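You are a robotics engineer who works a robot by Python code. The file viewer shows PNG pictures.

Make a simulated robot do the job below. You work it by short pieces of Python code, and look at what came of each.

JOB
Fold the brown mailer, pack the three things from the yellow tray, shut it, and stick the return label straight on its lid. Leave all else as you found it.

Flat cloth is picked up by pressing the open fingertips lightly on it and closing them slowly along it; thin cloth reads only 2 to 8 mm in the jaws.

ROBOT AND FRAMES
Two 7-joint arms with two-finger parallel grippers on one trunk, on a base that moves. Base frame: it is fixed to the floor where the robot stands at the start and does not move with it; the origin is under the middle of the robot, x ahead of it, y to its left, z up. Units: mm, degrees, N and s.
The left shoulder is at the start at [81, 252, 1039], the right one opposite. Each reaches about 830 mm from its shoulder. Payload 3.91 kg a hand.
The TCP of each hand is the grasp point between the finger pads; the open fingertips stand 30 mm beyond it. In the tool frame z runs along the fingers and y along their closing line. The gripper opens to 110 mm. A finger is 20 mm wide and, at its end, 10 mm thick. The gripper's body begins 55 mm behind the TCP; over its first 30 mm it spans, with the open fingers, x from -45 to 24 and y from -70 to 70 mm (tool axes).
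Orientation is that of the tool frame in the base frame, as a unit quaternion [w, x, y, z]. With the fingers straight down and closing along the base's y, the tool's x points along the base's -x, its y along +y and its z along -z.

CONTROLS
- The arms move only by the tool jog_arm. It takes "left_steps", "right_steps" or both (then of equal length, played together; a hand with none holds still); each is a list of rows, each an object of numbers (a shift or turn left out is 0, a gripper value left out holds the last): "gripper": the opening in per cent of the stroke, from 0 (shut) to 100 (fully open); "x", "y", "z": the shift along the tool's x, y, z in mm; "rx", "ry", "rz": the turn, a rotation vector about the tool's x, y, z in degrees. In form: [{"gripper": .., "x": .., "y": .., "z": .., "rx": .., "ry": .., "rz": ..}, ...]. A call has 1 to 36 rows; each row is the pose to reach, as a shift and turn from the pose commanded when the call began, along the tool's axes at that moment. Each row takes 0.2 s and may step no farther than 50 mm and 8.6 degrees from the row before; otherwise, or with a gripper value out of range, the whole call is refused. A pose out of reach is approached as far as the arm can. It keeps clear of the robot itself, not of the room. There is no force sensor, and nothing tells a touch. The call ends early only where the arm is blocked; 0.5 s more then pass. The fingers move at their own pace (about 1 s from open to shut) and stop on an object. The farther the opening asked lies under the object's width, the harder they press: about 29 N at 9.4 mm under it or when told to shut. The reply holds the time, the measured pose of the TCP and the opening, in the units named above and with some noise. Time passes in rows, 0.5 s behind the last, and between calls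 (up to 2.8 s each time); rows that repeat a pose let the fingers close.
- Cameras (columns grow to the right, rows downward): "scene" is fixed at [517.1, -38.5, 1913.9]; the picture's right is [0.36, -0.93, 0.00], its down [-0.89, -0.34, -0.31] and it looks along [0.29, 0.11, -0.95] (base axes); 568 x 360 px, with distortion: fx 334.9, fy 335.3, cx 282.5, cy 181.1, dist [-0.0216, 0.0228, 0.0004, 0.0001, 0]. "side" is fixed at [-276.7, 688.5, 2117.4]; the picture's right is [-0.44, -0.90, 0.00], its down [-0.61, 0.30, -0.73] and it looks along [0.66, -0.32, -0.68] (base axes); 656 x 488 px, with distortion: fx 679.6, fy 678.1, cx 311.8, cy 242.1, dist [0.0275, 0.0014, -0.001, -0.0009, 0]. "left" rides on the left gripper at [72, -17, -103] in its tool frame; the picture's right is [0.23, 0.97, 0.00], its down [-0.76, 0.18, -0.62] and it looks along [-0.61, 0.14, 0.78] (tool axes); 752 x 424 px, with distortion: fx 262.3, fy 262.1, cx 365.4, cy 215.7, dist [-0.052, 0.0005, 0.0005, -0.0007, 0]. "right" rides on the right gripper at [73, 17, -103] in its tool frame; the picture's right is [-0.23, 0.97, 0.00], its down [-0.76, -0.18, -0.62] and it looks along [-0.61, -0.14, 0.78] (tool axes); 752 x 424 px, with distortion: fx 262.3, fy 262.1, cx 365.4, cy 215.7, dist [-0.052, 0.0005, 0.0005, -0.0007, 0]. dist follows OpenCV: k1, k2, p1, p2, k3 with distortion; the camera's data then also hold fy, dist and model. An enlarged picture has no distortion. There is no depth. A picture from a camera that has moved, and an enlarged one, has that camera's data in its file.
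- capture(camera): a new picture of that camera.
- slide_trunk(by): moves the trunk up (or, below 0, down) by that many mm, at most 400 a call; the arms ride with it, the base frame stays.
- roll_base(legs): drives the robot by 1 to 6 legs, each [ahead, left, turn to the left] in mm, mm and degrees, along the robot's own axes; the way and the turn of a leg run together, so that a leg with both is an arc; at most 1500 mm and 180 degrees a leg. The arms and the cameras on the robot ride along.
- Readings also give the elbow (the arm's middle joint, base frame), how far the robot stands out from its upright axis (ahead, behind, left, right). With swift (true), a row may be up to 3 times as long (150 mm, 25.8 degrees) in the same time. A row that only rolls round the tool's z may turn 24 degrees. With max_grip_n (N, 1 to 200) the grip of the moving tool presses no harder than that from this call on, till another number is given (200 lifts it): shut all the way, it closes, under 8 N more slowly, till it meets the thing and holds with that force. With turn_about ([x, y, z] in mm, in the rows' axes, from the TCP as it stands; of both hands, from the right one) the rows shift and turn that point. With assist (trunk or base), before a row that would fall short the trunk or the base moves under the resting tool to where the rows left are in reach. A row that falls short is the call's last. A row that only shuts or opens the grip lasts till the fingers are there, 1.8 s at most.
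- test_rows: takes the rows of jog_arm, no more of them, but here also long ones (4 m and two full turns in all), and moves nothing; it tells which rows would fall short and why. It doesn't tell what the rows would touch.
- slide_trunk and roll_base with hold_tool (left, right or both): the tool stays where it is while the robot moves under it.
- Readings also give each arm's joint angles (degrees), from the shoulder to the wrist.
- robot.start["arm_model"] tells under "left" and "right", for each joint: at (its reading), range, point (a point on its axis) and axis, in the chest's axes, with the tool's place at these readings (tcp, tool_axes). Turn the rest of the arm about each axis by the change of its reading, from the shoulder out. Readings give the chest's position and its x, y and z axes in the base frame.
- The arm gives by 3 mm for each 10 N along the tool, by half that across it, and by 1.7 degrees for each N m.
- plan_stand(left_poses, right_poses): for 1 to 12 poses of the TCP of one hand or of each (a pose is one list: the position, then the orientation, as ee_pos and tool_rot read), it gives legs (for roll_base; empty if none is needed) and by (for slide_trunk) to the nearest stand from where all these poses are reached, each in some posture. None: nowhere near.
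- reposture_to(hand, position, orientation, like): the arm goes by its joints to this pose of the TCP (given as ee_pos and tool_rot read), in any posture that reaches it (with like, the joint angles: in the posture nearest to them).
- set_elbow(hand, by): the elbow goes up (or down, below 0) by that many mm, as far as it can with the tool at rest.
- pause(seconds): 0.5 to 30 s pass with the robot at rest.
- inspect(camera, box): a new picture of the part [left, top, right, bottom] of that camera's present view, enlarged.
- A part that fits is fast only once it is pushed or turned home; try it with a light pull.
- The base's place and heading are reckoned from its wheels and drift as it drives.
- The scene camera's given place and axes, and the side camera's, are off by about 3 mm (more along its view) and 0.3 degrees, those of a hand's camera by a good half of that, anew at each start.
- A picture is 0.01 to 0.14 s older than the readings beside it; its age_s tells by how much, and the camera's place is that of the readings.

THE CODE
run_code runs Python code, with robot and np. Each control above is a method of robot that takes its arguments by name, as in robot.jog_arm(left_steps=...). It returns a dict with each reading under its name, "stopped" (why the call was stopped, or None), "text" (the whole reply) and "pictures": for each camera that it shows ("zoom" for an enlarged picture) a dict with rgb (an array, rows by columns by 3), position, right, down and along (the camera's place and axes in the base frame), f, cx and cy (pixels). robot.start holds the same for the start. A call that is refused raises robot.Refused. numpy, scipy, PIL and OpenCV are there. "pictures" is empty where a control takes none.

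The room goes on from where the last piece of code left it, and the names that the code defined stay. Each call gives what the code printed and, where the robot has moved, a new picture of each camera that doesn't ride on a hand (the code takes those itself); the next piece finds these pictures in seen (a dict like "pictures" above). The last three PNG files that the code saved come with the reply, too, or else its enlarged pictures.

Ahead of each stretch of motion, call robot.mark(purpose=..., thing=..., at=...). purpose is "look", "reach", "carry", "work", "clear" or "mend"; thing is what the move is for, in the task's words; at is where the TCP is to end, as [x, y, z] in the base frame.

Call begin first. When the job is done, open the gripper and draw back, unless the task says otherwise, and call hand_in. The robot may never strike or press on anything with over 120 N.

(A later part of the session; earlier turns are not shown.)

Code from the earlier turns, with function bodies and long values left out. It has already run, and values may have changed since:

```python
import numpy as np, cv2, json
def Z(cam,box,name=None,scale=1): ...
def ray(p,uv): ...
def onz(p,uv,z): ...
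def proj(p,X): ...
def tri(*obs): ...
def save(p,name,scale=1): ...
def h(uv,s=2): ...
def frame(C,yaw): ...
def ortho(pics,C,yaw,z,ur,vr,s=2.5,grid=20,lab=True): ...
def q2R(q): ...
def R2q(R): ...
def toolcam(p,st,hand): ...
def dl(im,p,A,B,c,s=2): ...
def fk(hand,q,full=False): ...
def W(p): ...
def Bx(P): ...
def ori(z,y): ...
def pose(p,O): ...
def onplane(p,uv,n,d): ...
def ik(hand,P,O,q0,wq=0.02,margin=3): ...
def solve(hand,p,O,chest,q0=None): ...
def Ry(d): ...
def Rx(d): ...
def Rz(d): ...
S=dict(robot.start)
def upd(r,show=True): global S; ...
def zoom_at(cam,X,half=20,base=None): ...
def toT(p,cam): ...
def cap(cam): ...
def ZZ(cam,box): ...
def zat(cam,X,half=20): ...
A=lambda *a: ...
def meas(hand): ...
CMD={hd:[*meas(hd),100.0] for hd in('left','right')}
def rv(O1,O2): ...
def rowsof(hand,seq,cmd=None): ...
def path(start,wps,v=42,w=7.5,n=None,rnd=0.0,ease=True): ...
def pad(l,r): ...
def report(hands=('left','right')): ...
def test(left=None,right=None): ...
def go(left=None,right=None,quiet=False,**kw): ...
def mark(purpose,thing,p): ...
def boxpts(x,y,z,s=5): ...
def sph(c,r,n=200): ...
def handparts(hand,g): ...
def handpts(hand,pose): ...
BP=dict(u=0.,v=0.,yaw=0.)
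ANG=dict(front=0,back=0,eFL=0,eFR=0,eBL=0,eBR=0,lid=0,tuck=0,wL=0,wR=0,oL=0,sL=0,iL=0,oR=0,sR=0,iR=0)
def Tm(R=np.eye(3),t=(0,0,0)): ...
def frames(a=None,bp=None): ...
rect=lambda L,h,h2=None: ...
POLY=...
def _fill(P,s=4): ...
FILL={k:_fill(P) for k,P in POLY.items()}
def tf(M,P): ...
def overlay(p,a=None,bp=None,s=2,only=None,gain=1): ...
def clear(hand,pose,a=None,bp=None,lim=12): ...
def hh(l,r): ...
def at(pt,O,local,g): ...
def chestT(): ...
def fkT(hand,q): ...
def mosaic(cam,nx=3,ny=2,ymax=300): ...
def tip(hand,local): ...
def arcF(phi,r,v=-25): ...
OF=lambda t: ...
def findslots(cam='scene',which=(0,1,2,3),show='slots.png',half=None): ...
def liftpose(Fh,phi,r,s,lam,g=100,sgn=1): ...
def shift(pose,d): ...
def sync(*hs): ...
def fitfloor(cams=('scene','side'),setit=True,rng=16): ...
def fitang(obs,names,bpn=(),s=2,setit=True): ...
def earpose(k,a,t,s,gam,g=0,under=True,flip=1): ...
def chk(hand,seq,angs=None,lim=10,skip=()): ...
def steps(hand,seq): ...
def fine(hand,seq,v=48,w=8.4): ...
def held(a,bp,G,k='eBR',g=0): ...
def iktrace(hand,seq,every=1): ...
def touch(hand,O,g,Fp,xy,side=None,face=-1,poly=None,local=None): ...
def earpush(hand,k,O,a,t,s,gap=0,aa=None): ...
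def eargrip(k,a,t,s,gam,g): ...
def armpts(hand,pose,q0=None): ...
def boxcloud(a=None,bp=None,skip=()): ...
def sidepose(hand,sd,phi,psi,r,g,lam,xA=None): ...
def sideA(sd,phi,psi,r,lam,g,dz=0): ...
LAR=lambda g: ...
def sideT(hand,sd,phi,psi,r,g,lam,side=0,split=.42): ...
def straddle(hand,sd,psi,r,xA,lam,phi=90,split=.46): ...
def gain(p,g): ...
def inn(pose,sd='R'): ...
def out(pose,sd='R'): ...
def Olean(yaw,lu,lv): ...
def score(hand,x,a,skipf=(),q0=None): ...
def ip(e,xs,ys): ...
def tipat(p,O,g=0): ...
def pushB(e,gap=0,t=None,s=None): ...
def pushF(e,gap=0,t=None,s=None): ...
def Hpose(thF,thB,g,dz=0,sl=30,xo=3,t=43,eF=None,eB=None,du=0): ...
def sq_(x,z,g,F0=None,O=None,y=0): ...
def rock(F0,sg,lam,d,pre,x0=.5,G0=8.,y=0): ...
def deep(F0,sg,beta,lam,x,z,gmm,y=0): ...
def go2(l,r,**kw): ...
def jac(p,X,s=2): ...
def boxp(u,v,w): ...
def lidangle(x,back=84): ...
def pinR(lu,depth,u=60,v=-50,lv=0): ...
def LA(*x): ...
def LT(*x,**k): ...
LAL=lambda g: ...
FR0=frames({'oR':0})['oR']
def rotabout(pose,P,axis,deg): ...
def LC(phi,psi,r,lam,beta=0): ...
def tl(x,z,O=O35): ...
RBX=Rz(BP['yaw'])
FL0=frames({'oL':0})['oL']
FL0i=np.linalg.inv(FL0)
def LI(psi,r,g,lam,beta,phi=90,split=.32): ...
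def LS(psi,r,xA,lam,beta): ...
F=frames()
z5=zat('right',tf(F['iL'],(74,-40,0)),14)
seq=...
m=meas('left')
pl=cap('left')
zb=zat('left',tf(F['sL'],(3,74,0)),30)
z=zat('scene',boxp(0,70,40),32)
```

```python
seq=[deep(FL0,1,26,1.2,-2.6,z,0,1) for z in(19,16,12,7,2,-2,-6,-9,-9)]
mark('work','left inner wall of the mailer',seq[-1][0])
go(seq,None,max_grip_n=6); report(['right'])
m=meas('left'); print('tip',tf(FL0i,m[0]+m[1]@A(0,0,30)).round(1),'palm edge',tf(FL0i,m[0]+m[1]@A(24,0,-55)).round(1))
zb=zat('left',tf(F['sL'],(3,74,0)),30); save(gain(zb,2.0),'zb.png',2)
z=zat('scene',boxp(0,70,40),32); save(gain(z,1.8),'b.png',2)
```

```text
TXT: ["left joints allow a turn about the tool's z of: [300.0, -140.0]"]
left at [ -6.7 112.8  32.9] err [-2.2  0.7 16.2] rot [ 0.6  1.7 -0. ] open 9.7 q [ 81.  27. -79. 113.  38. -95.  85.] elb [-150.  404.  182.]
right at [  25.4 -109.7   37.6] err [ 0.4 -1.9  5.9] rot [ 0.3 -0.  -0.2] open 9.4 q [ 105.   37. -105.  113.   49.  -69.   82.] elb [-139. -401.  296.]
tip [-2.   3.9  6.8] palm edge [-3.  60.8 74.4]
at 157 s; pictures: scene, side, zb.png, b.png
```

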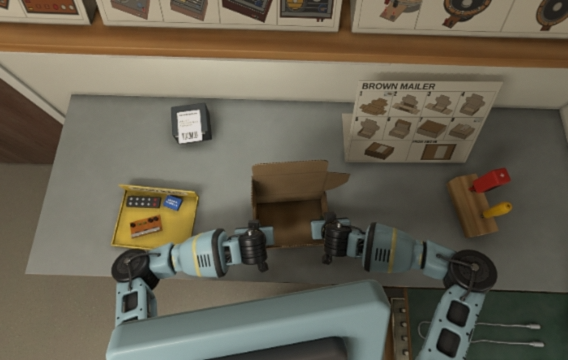

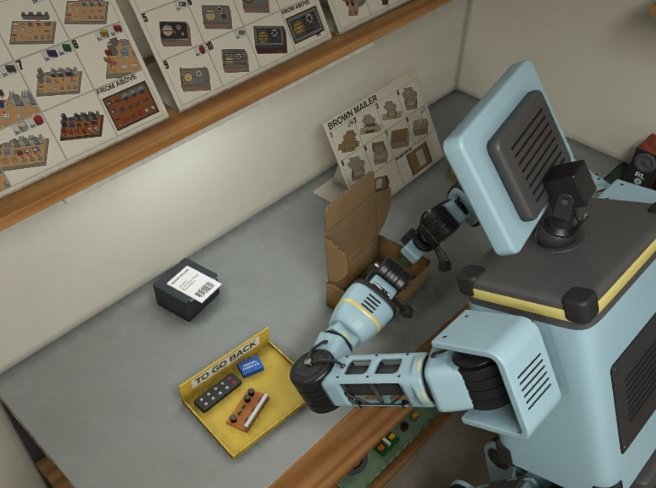

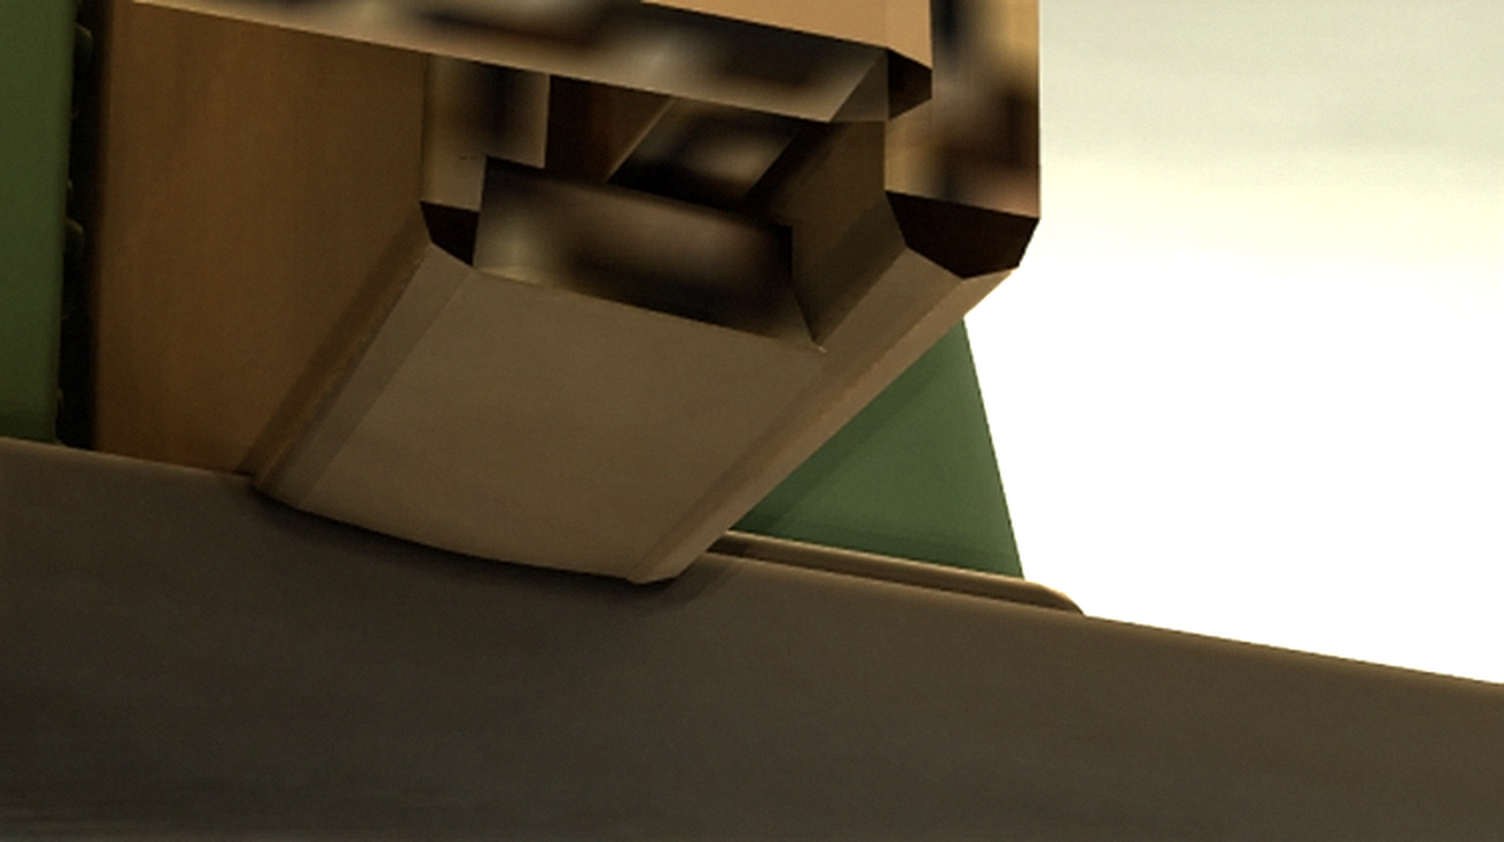

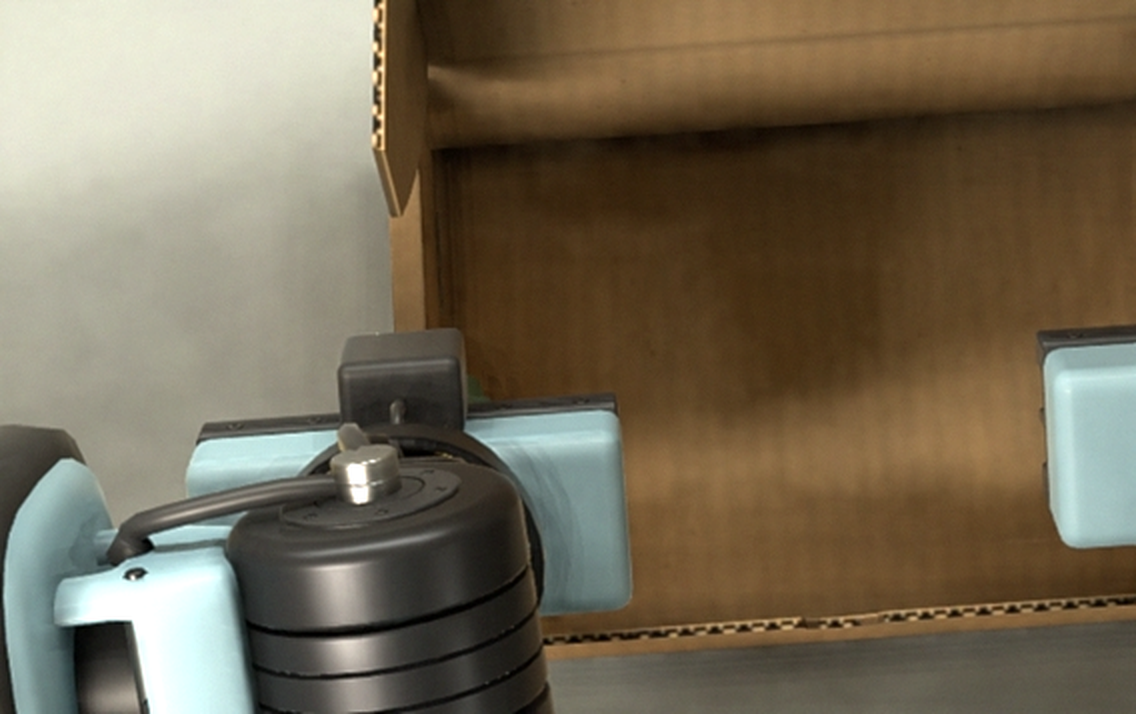

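```python
seq=[deep(FL0,1,26,1.2,-2.6,0,0,1),deep(FL0,1,26,.8,-2.8,9,6,1),deep(FL0,1,26,0,-3.2,18,18,2),deep(FL0,1,25,0,-3.5,30,28,6),deep(FL0,1,24,0,-3.5,44,32,11)]
mark('clear','left side wall of the mailer',seq[-1][0])
go(seq,None,max_grip_n=200); report(['right'])
zb=zat('left',tf(F['sL'],(3,74,0)),30); save(gain(zb,2.0),'zb.png',2)
pl=cap('left'); save(overlay(pl,gain=1.5),'l.png')
z=zat('scene',boxp(0,70,40),32); save(gain(z,1.8),'b.png',2)
```

```text
TXT: ["left joints allow a turn about the tool's z of: [300.0, -110.0]"]
left at [-14.4 110.5  70.1] err [-0.9 -0.5 -0.1] rot [-0.3 -0.  -0. ] open 31.7 q [  83.   27.  -76.  117.   41. -101.   86.] elb [-141.  400.  198.]
right at [  25.5 -109.8   37.6] err [ 0.5 -1.9  5.9] rot [ 0.2 -0.1 -0.1] open 9.4 q [ 105.   37. -105.  114.   48.  -70.   82.] elb [-140. -402.  294.]
at 159 s; pictures: scene, side, zb.png, l.png, b.png
```

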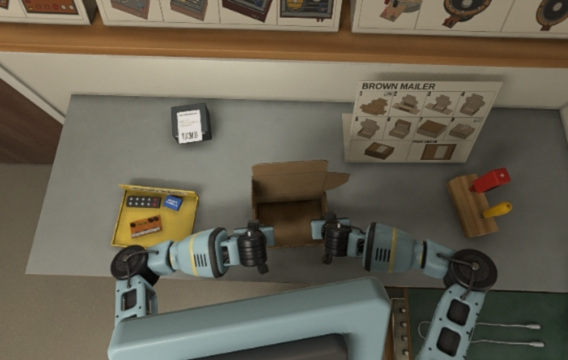

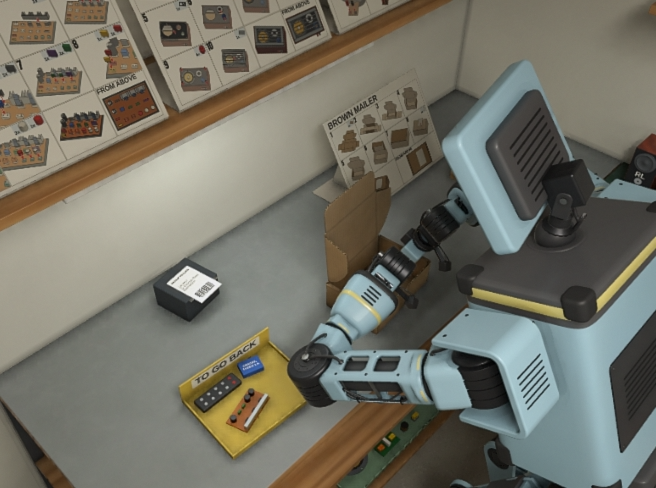

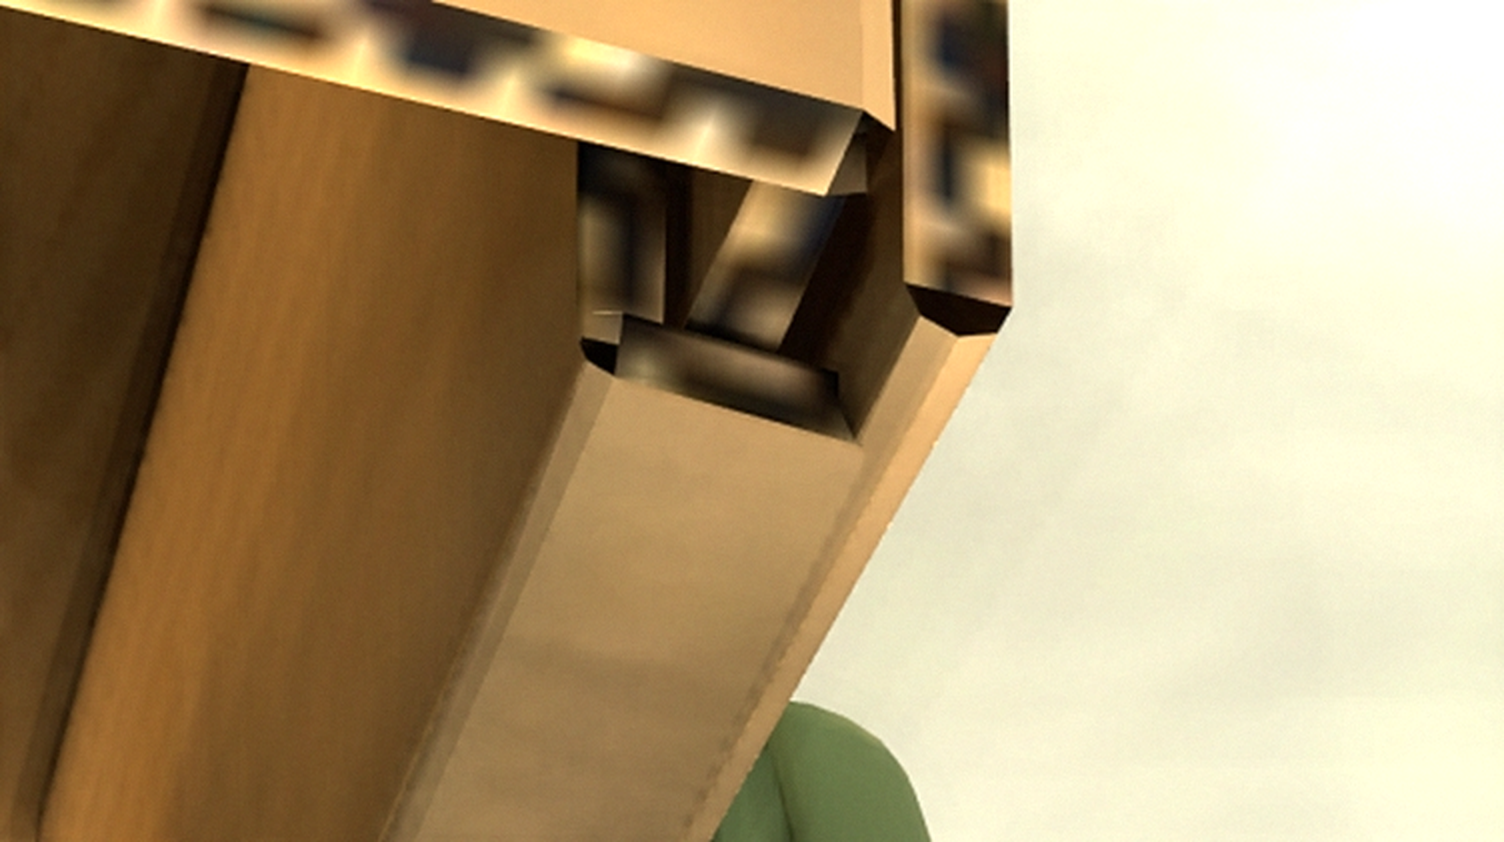

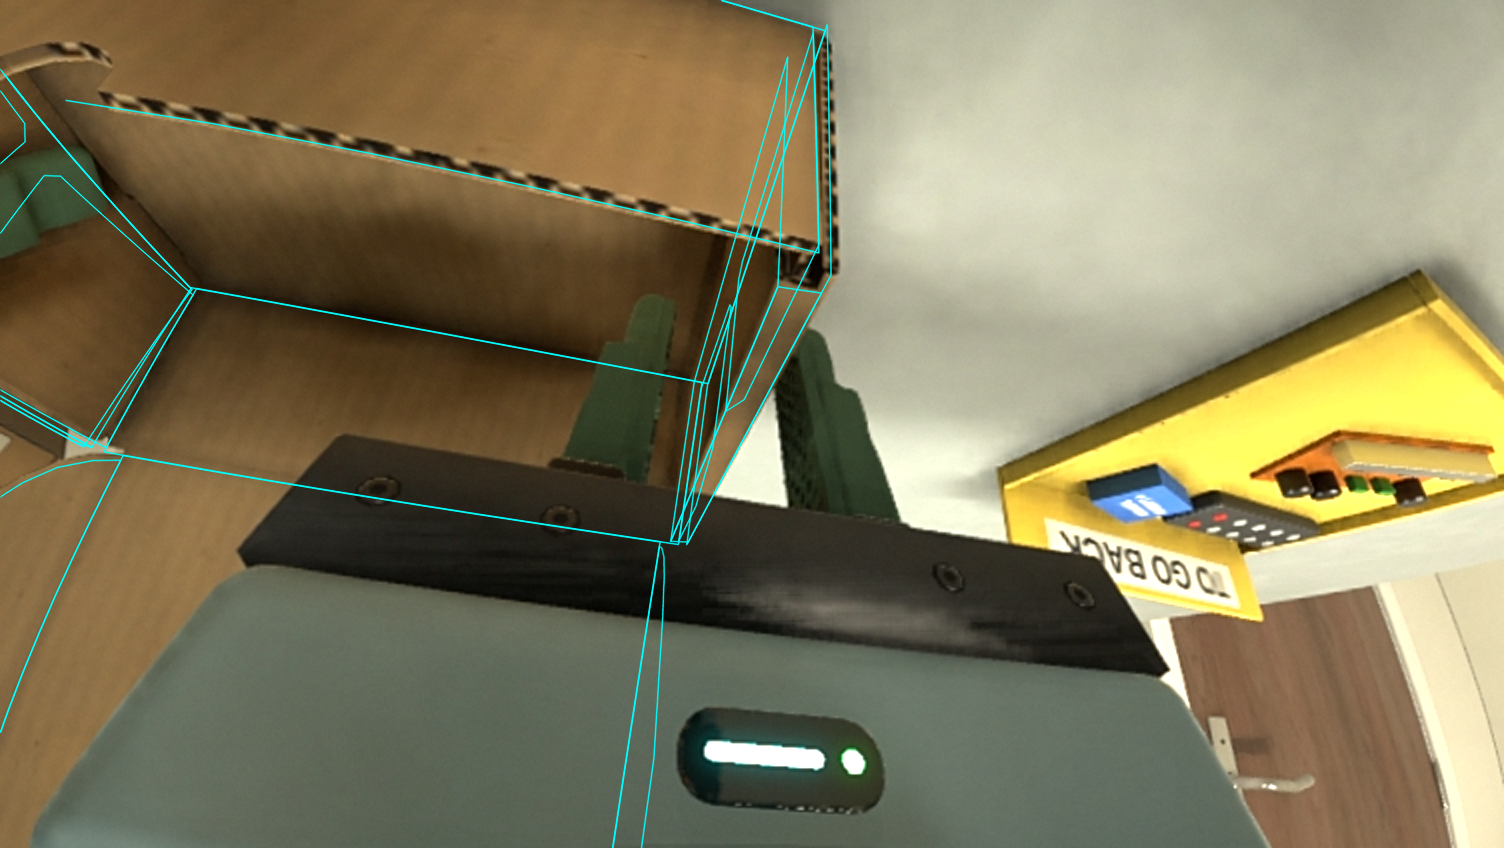

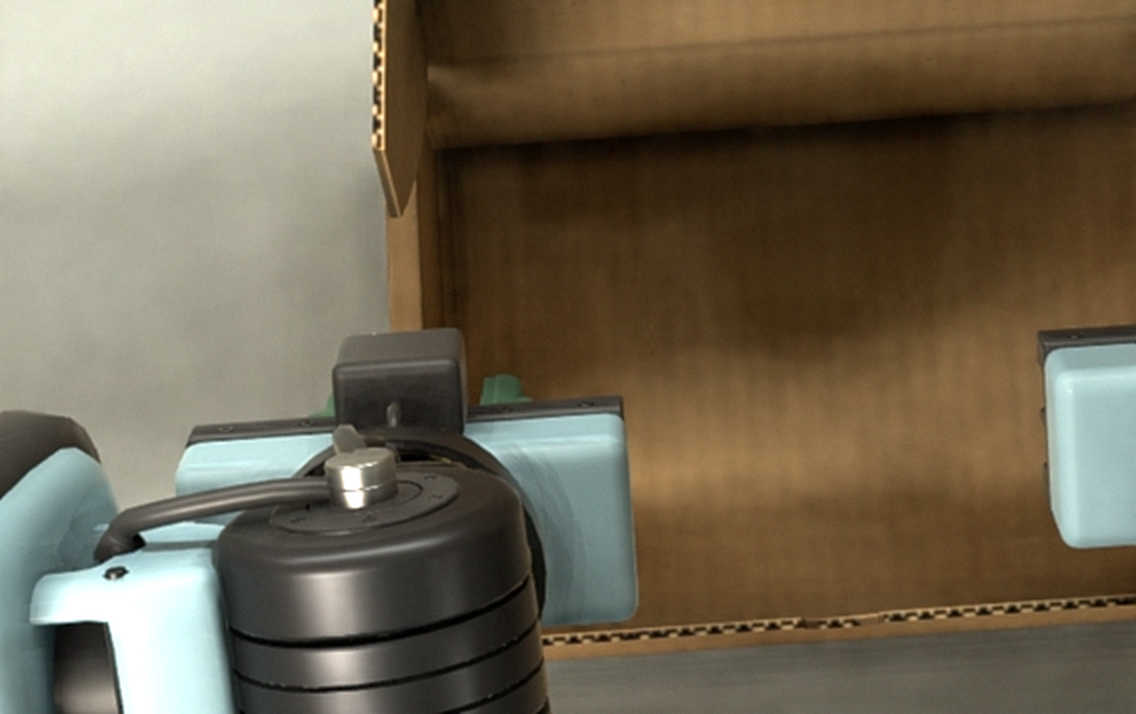

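```python
ANG.update(sL=90,iL=89)
zs=zat('scene',[20,450,10],36); zd=zat('side',[20,450,10],52)
save(zs,'a.png',2); save(zd,'b.png',2)
zc=ZZ('scene',[345,72,505,173]); save(gain(zc,1.3),'c.png',2)
```

```text
at 159 s; pictures: a.png, b.png, c.png
```

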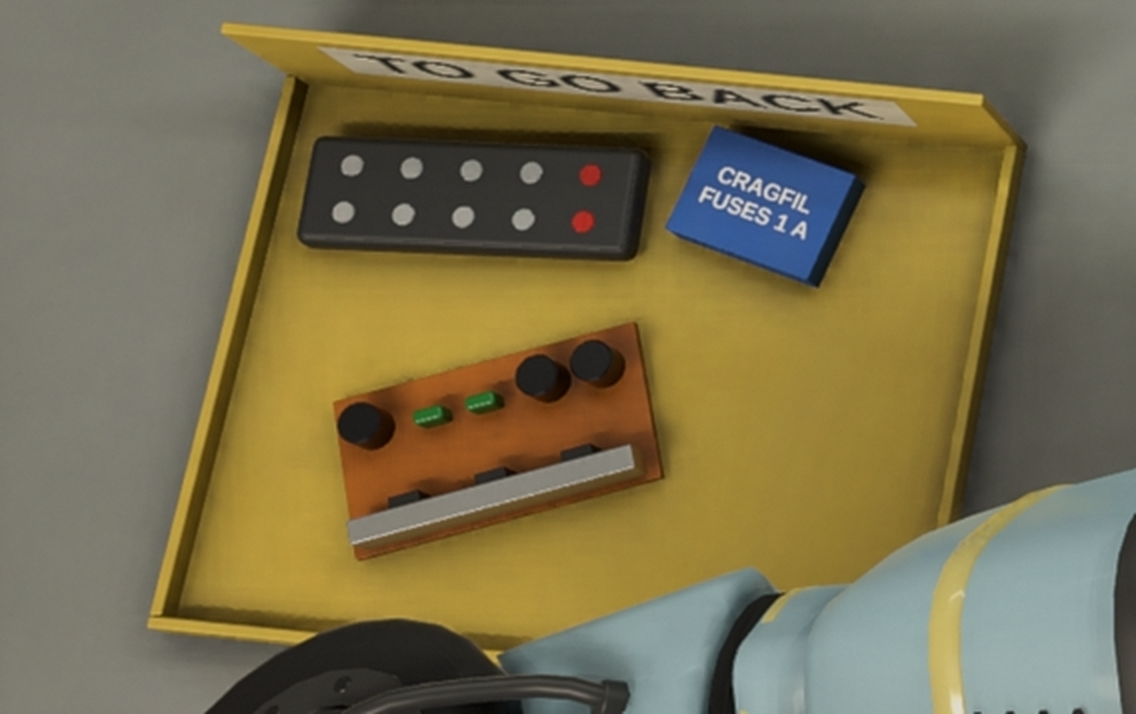

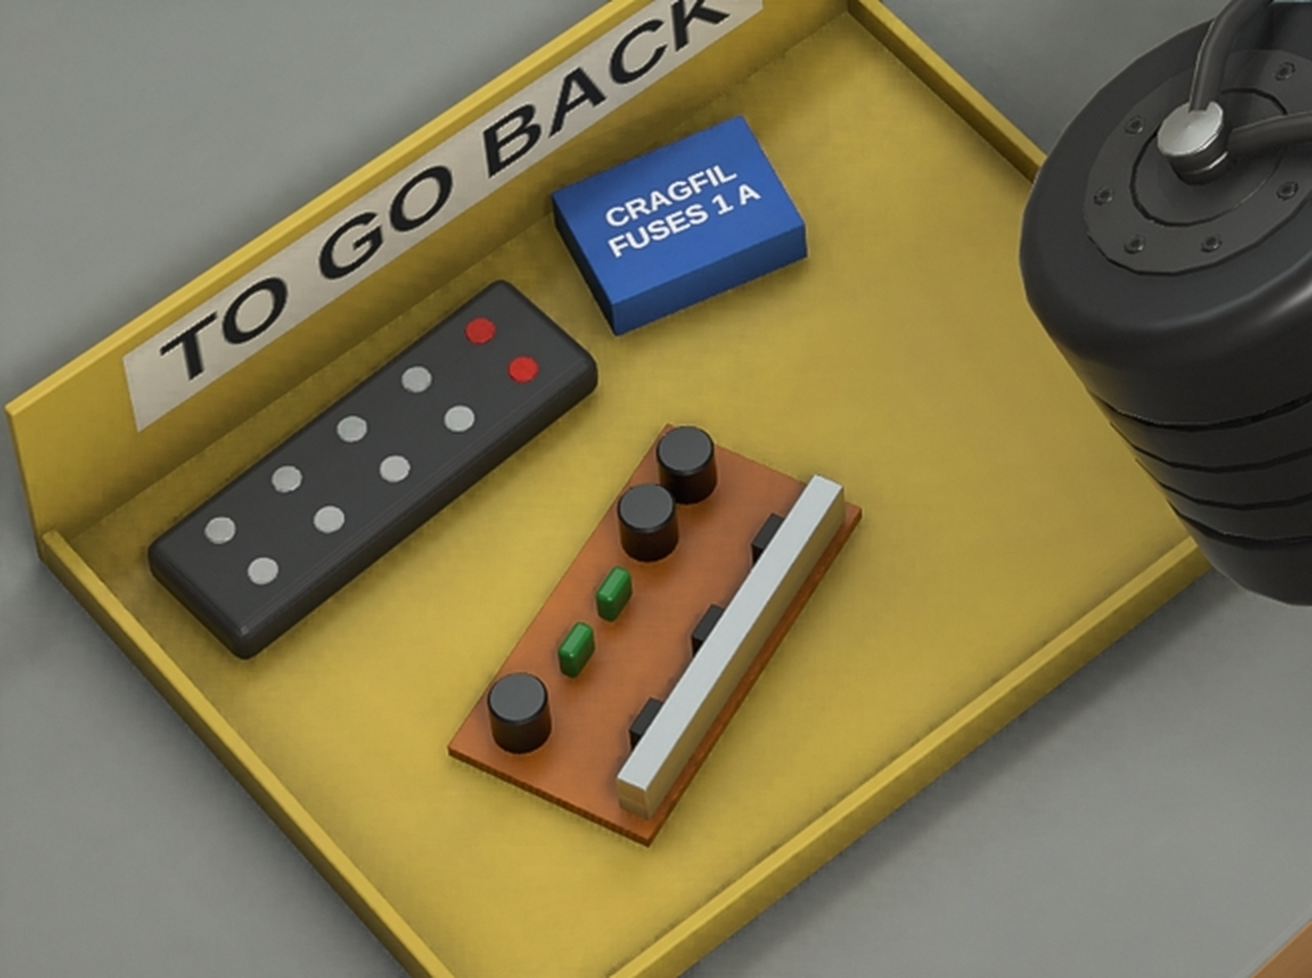

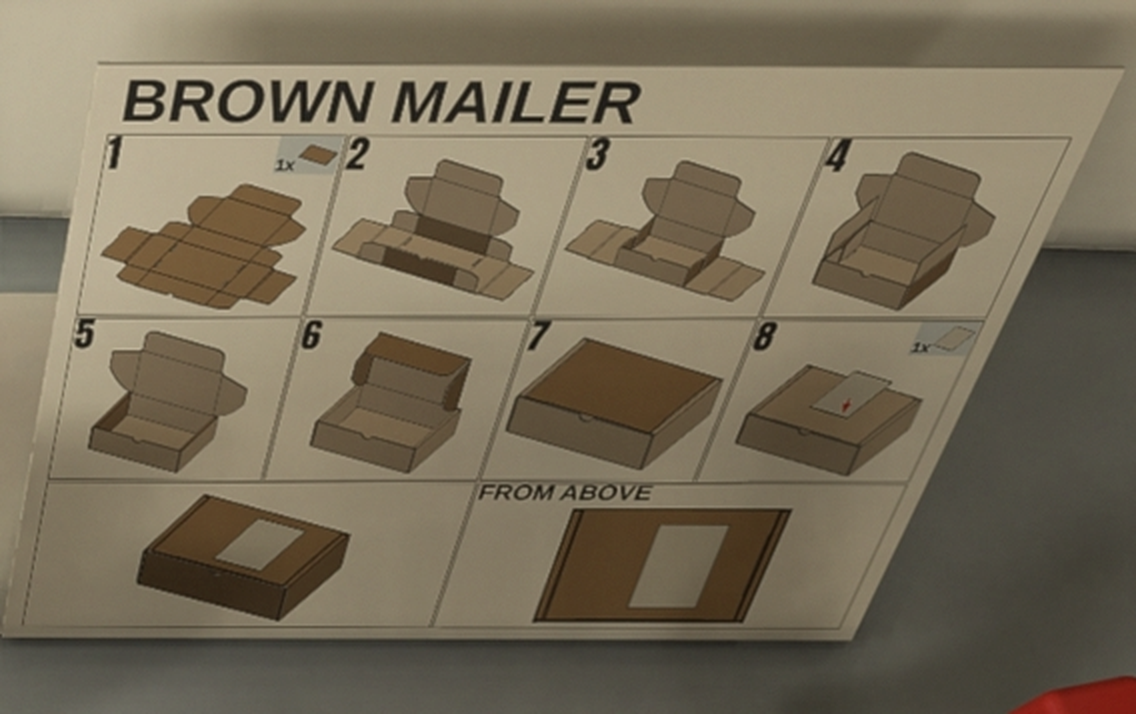

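```python
pts={'fuse BL':((714,126),(553,191)),'fuse BR':((855,175),(741,116)),'fuse FR':((807,277),(804,222)),'fuse FL':((667,228),(613,301)),
'fuse FR bot':((819,288),(807,256)),
'rem b1':((351,165),(219,529)),'rem f1':((343,212),(263,570)),'rem b5':((590,175),(480,330)),'rem f5':((582,221),(523,369)),
'pcb BL':((333,403),(448,748)),'pcb BR':((636,322),(668,424)),'pcb FR':((661,477),(861,510)),'pcb FL':((358,558),(649,840)),
'hs L back':((348,521),(618,776)),'hs L front':((352,545),(641,788)),'hs R back':((630,445),(818,475)),'hs R front':((634,469),(842,486)),
'cap L':((361,424),(518,697)),'cap R':((592,361),(685,450)),'sign TL':((223,27),(9,410)),'rim BL':((294,77),(50,535))}
PT={}
for k,(a,b) in pts.items():
    X,e=tri((zs,h(a)),(zd,h(b))); PT[k]=X; print(k,X.round(1),e)
zl=zat('left',[20,450,10],60); save(zl,'a.png',2)
```

```text
fuse BL [100.4 412.4  17.2] [0.4, 0.4]
fuse BR [ 85.5 363.6  15.3] [0.5, 0.5]
fuse FR [ 50.1 374.9  15.9] [0.5, 0.5]
fuse FL [ 65.3 423.5  16.4] [0.2, 0.2]
fuse FR bot [ 49.7 375.    2.3] [0.3, 0.3]
rem b1 [ 82.9 531.7  16.8] [0.6, 0.6]
rem f1 [ 66.8 531.6  16.7] [0.6, 0.6]
rem b5 [ 82.3 451.6  16.4] [0.5, 0.5]
rem f5 [ 66.4 451.9  16.4] [0.6, 0.6]
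pcb BL [  4.8 528.6   6.5] [0.4, 0.4]
pcb BR [ 35.5 433.3   5.4] [0.3, 0.3]
pcb FR [-15.6 417.5   5.5] [0.2, 0.2]
pcb FL [-45.5 512.    5.6] [0.6, 0.6]
hs L back [-35.5 511.   19.6] [0.4, 0.4]
hs L front [-42.3 509.   19.2] [0.5, 0.5]
hs R back [ -8. 424.  19.] [0.5, 0.5]
hs R front [-15.1 421.9  19. ] [0.2, 0.2]
cap L [ -3.5 512.8  18.6] [0.0, 0.0]
cap R [ 19.6 440.9  18.5] [0.1, 0.1]
sign TL [116.6 560.4  60.4] [0.7, 0.7]
rim BL [114.  558.8  11.2] [1.0, 1.0]
at 159 s; pictures: a.png
```

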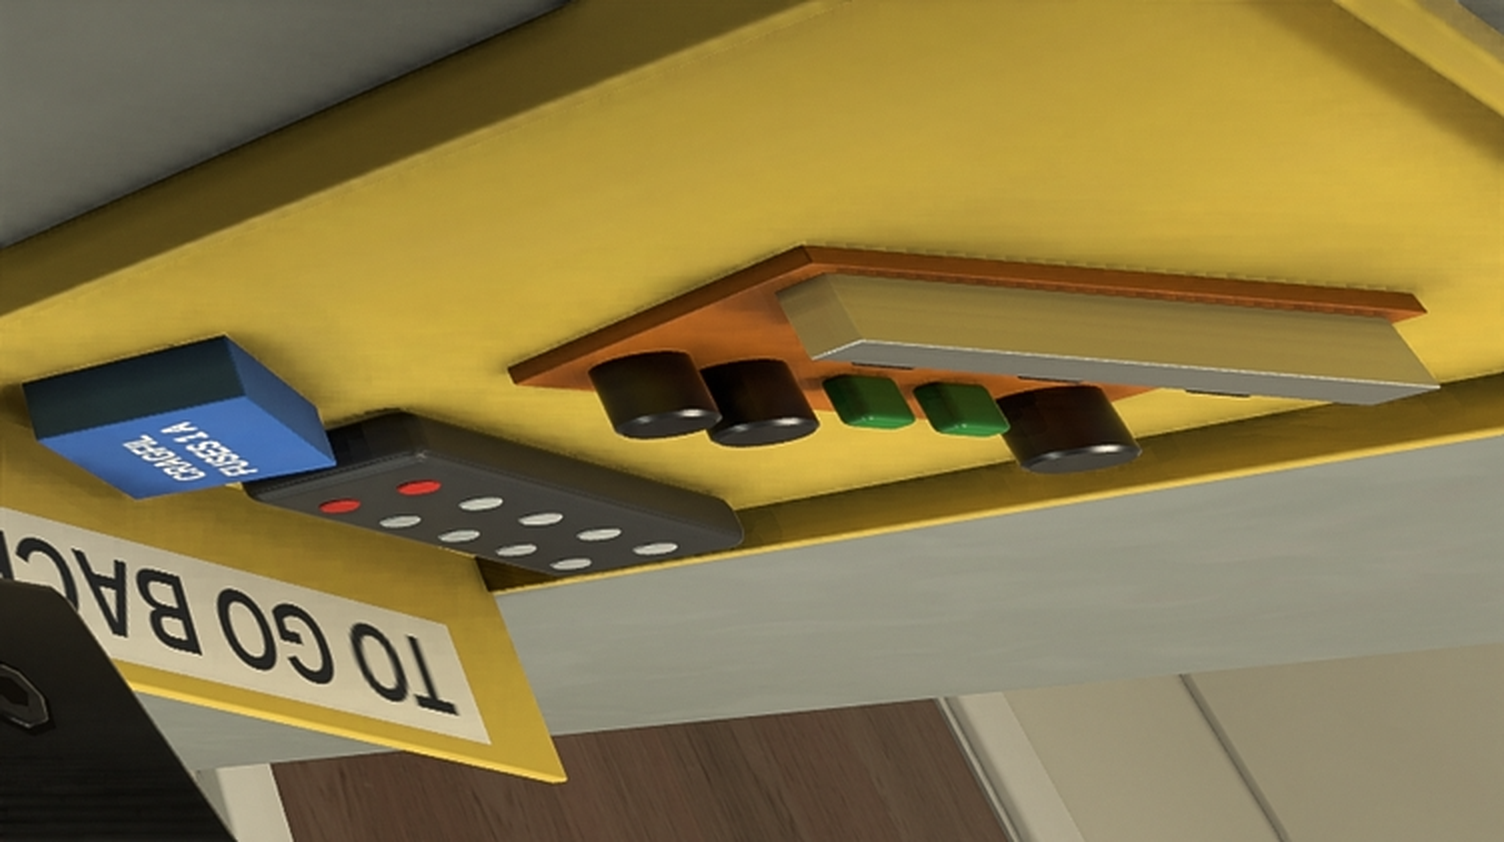

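```python
print(POLY['wL'],POLY['tuck'],POLY['lid'],POLY['front'],POLY['iL'])
zd=zat('side',boxp(70,40,190),55); save(overlay(zd,gain=1.4,only=['lid','tuck','wL','wR','back','oL','sL']),'a.png')
zs2=zat('scene',boxp(70,0,190),42); save(overlay(zs2,gain=1.4,only=['lid','tuck','wL','wR','back','oL','sL','sR','front']),'b.png')
```

```text
[[   0.    -2. ]
 [  10.    -4. ]
 [  22.    -9. ]
 [  32.   -17. ]
 [  45.   -32. ]
 [  67.5  -66. ]
 [  67.5 -119. ]
 [   0.  -143. ]] [[   0. -100.]
 [  50. -100.]
 [  64.  -94.]
 [  71.  -79.]
 [  71.   79.]
 [  64.   94.]
 [  50.  100.]
 [   0.  100.]] [[   0.  -105. ]
 [ 149.7 -105. ]
 [ 149.7  105. ]
 [   0.   105. ]] [[   0.  -112.7]
 [  76.7 -112.7]
 [  76.7  112.7]
 [   0.   112.7]] [[  0. -74.]
 [ 74. -71.]
 [ 74.  71.]
 [  0.  74.]]
at 159 s; pictures: a.png, b.png
```

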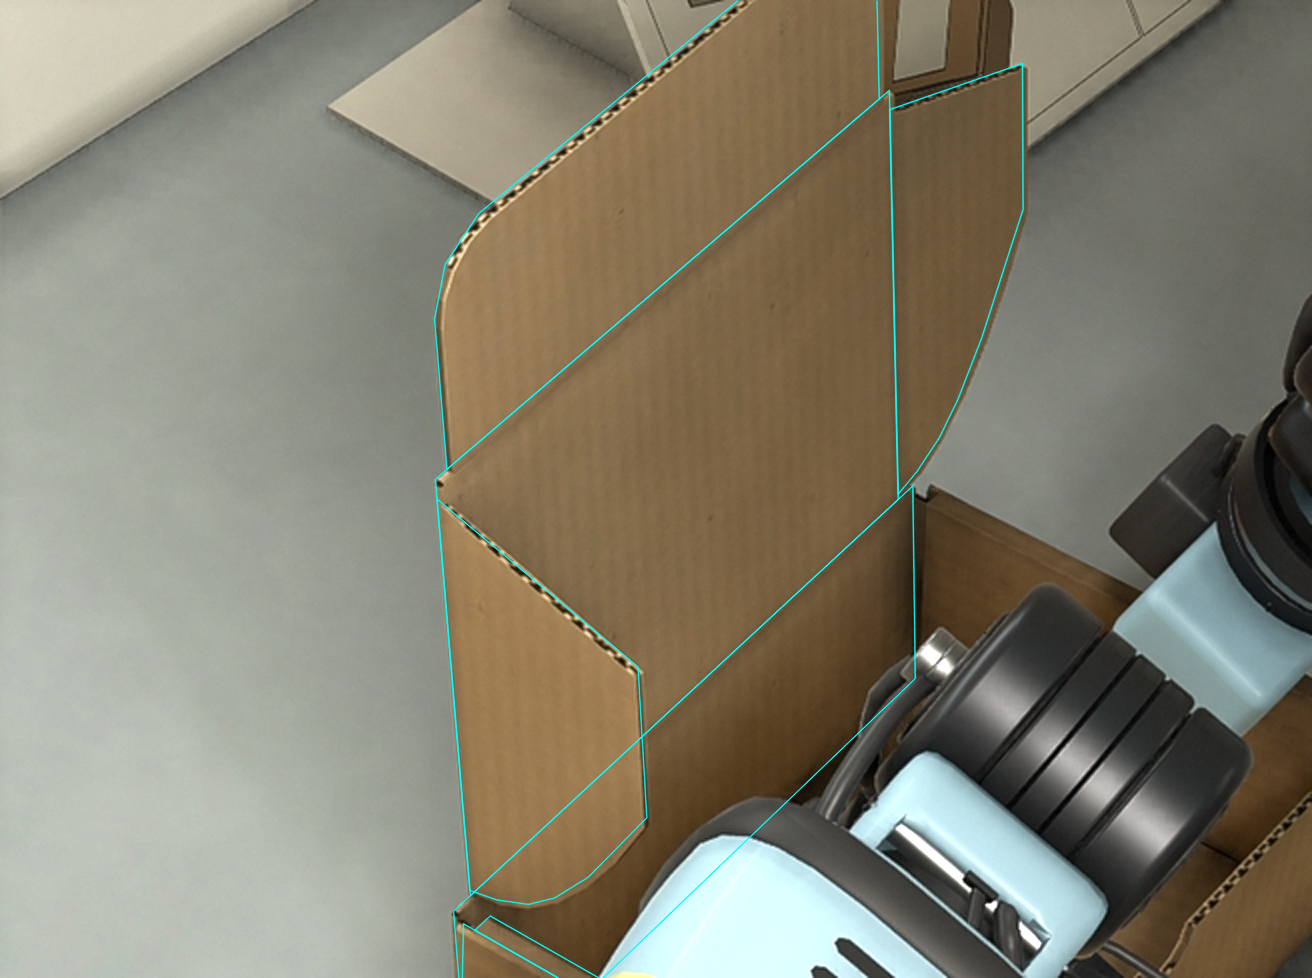

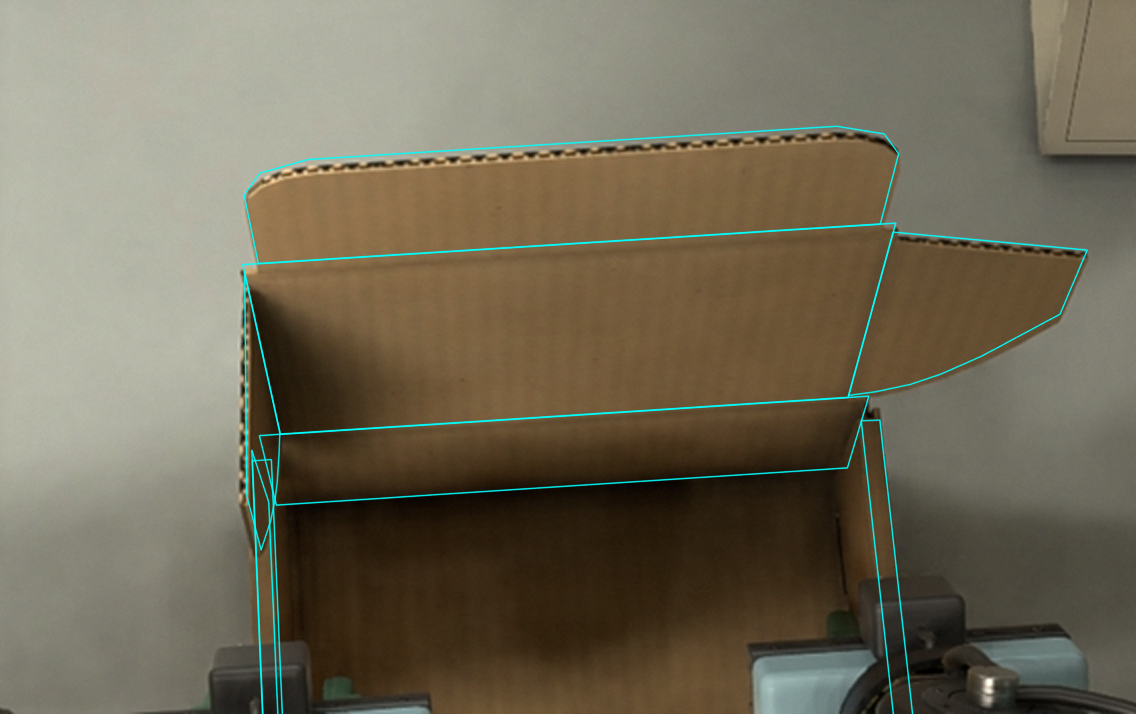

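```python
X,e=tri((zs,h((540,377))),(zd0:=zat('side',[20,450,10],52),h((647,508)))); PT['cap 2']=X; print(X,e)
# cross-check in the left hand camera
im=cv2.resize(zl['rgb'],None,fx=2,fy=2,interpolation=cv2.INTER_CUBIC)
for k,X in PT.items():
    q=(proj(zl,X)+.5)*2-.5; cv2.circle(im,(int(q[0]),int(q[1])),4,(255,0,255),-1)
save(im,'a.png')
def Oy(yaw,lean=0,side=0):
    """tool down, camera azimuth yaw in the table frame; the hand leans toward its camera by lean, toward its +y by side"""
    return Rz(yaw)@Ry(-lean)@Rx(-side)@ori([0,0,-1],[0,1,0])
def armchk(hand,seq,a=None,lim=25):
    q=np.array(S[hand+'_joint angles']); F=frames(a); Q={k:tf(F[k],FILL[k]) for k in('lid','tuck','wL','wR','front','sL','sR')}; out=[]
    for i,x in enumerate(seq):
        q,n,pts=solve(hand,x[0],x[1],chestT(),q); el=pts[3]; wr=x[0]-190*x[1][:,2]
        t=np.linspace(0,1,20); C=wr+np.outer(t,el-wr); r=np.interp(t,[0,.25,.45,1],[48,50,64,55])
        d={k:(np.linalg.norm(P[:,None]-C[None],axis=2)-r).min() for k,P in Q.items()}; d['table']=(C[:,2]-r).min()
        c={k:round(float(v)) for k,v in d.items() if v<lim}
        if c or n>1: out.append((i,c,round(n,1)))
    return out
YB=BP['yaw']
pc=(PT['pcb BL']+PT['pcb BR']+PT['pcb FR']+PT['pcb FL'])/4; eL=Rz(-72.3)@A(-1,0,0); eS=Rz(-72.3)@A(0,1,0)
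print('pcb',pc,eL,eS)
for k in('cap 2','cap R','cap L','hs L front','hs R front','hs L back','pcb BL','pcb FR'): print(k,round((PT[k]-pc)@eL,1),round((PT[k]-pc)@eS,1))
```

```text
[ 14.1 457.6  17.5] [0.1, 0.1]
pcb [ -5.2 472.9   5.7] [-0.3  1.   0. ] [1.  0.3 0. ]
cap 2 -20.5 13.8
cap R -38.0 13.9
cap L 37.6 13.8
hs L front 45.7 -24.3
hs R front -45.6 -24.9
hs L back 45.5 -17.3
pcb BL 50.1 26.5
pcb FR -49.5 -26.8
at 159 s; pictures: a.png
```

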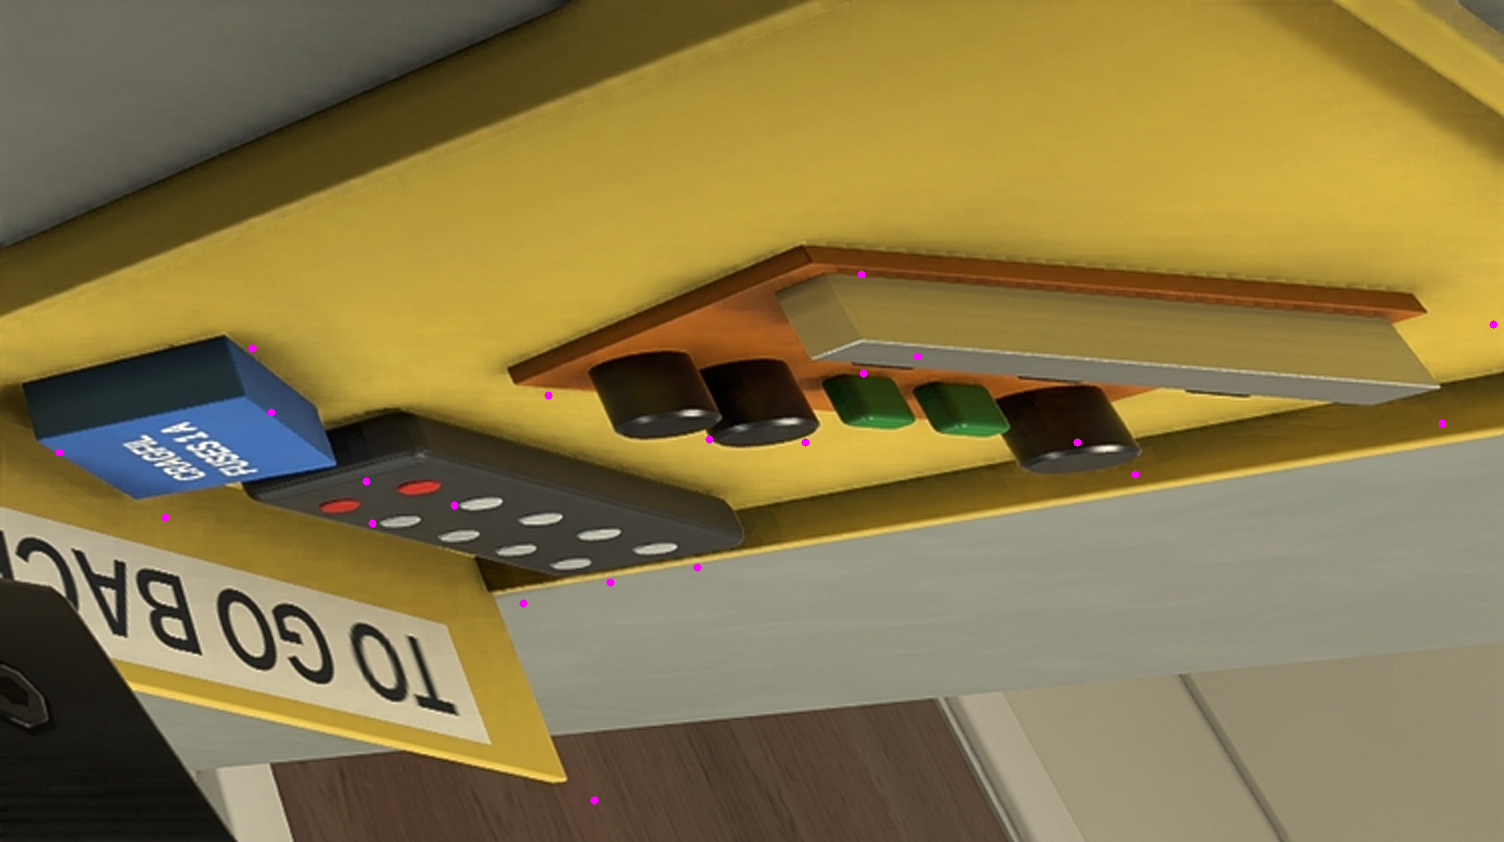

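```python
pl=cap('left'); im=cv2.resize(pl['rgb'],None,fx=4,fy=4,interpolation=cv2.INTER_CUBIC)
for k,X in PT.items():
    q=(proj(pl,X)+.5)*4-.5; cv2.circle(im,(int(q[0]),int(q[1])),3,(255,0,255),-1)
save(im[500:1300,1900:3008],'a.png')
```

```text
at 159 s; pictures: a.png
```

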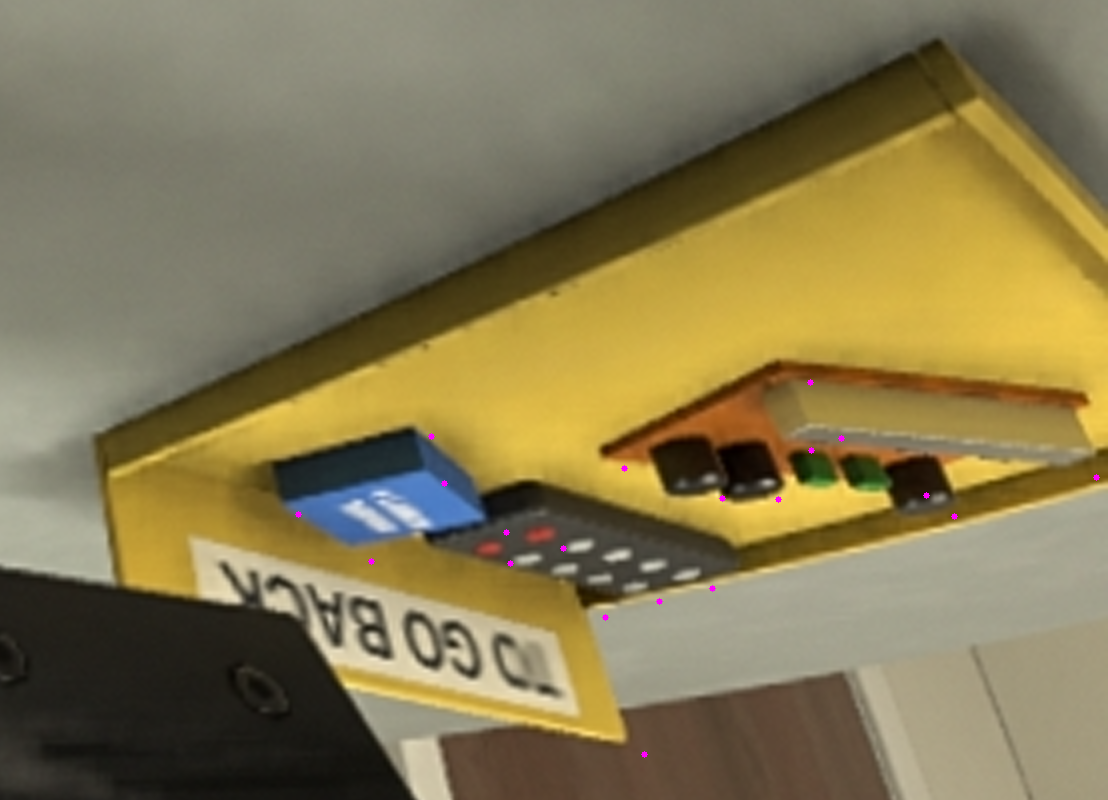

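```python
zl_far=zl
LEAN=14
Opcb=Oy(-72.3,LEAN); gp=pc-18*eL-1.6*eS; gp[2]=10
hov=tipat(gp+A(0,0,42)+8*eL,Opcb,62/1.1)
sync('left')
l1=deep(FL0,1,22,0,-3.5,100,36,28)
l2=tipat(A(-22,300,112),Oy(-38,17),52/1.1)
lp=path(CMD['left'],[l1,l2,hov],rnd=.7,v=44)
print(len(lp),steps('left',lp)); chk('left',lp,lim=9); print(armchk('left',lp)); iktrace('left',lp,4)
# right hand
def Ow(tilt,fw=0):
    return RBX@Ry(-fw)@Rx(tilt)@ori([0,0,-1],[0,1,0])
print(Ow(50)[:,2])
rw0=touch('right',Ow(50),0,frames()['wR'],(46,104),poly=POLY['wR']); print(POLY['wR'],rw0[0])
rwait=shift(rw0,RBX@A(12,0,0))
r0=[deep(FR0,-1,26,0,-3.5,12,10,8),deep(FR0,-1,26,0,-3.2,22,24,6),deep(FR0,-1,25,0,-3.2,48,30,-4)]
r1=deep(FR0,-1,23,0,-3.2,100,30,-24)
r2=tipat(boxp(20,-215,150),Ow(25,14),10); r3=tipat(boxp(108,-212,178),Ow(45,3),0)
rp=r0+path(r0[-1],[r1,r2,r3,rwait],rnd=.6,v=36)
print(len(rp),steps('right',rp)); chk('right',rp[2:],lim=14); print(armchk('right',rp)); iktrace('right',rp,3)
test(lp,rp)
```

```text
14 ('max step', np.float64(35.9), np.float64(7.0))
[]
   0 [ 95.  28. -85. 119.  50. -96.  93.] 0.0 [-125.  409.  249.]
   4 [108.  51. -91. 128.  67. -80.  64.] 0.0 [-182.  516.  326.]
   8 [105.  72. -86. 122.  83. -71.   7.] 0.0 [-284.  586.  329.]
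   12 [ 97.  77. -83. 100.  95. -72. -49.] 0.0 [-313.  596.  319.]
   13 [ 95.  77. -82.  97.  96. -72. -54.] 0.0 [-313.  596.  317.]
[-0.1  0.8 -0.6]
[[  0.    2. ]
 [ 10.    4. ]
 [ 22.    9. ]
 [ 32.   17. ]
 [ 45.   32. ]
 [ 67.5  66. ]
 [ 67.5 119. ]
 [  0.  143. ]] [ 144.7 -160.6  196.6]
15 ('max step', np.float64(34.3), np.float64(7.1))
   0 {'fing:eFR': 12.0, 'fing:eBR': 13.5, 'fing:oR': 9.1, 'fing:sR': 9.2, 'fing:iR': 13.8}
   1 {'fing:eFR': 12.0, 'fing:oR': 9.1, 'fing:sR': 9.1, 'fing:iR': 13.9}
   10 {'fing:wR': 12.1}
   11 {'fing:wR': 11.1}
   12 {'fing:wR': 13.2}
[]
   0 [ 102.   37. -102.  113.   48.  -71.   81.] 0.0 [-144. -402.  286.]
   3 [105.  39. -96. 119.  55. -78.  79.] 0.0 [-149. -414.  302.]
   6 [107.  52. -86. 116.  76. -71.  58.] 0.0 [-195. -470.  324.]
   9 [104.  54. -76.  92. 106. -72.  25.] 0.0 [-205. -478.  316.]
   12 [101.  36. -67.  56. 118. -86.  12.] 0.0 [-139. -397.  298.]
   14 [ 99.  31. -63.  54. 117. -86.  14.] 0.0 [-128. -374.  287.]
test: every row is in reach
at 159 s; pictures: scene, side
```

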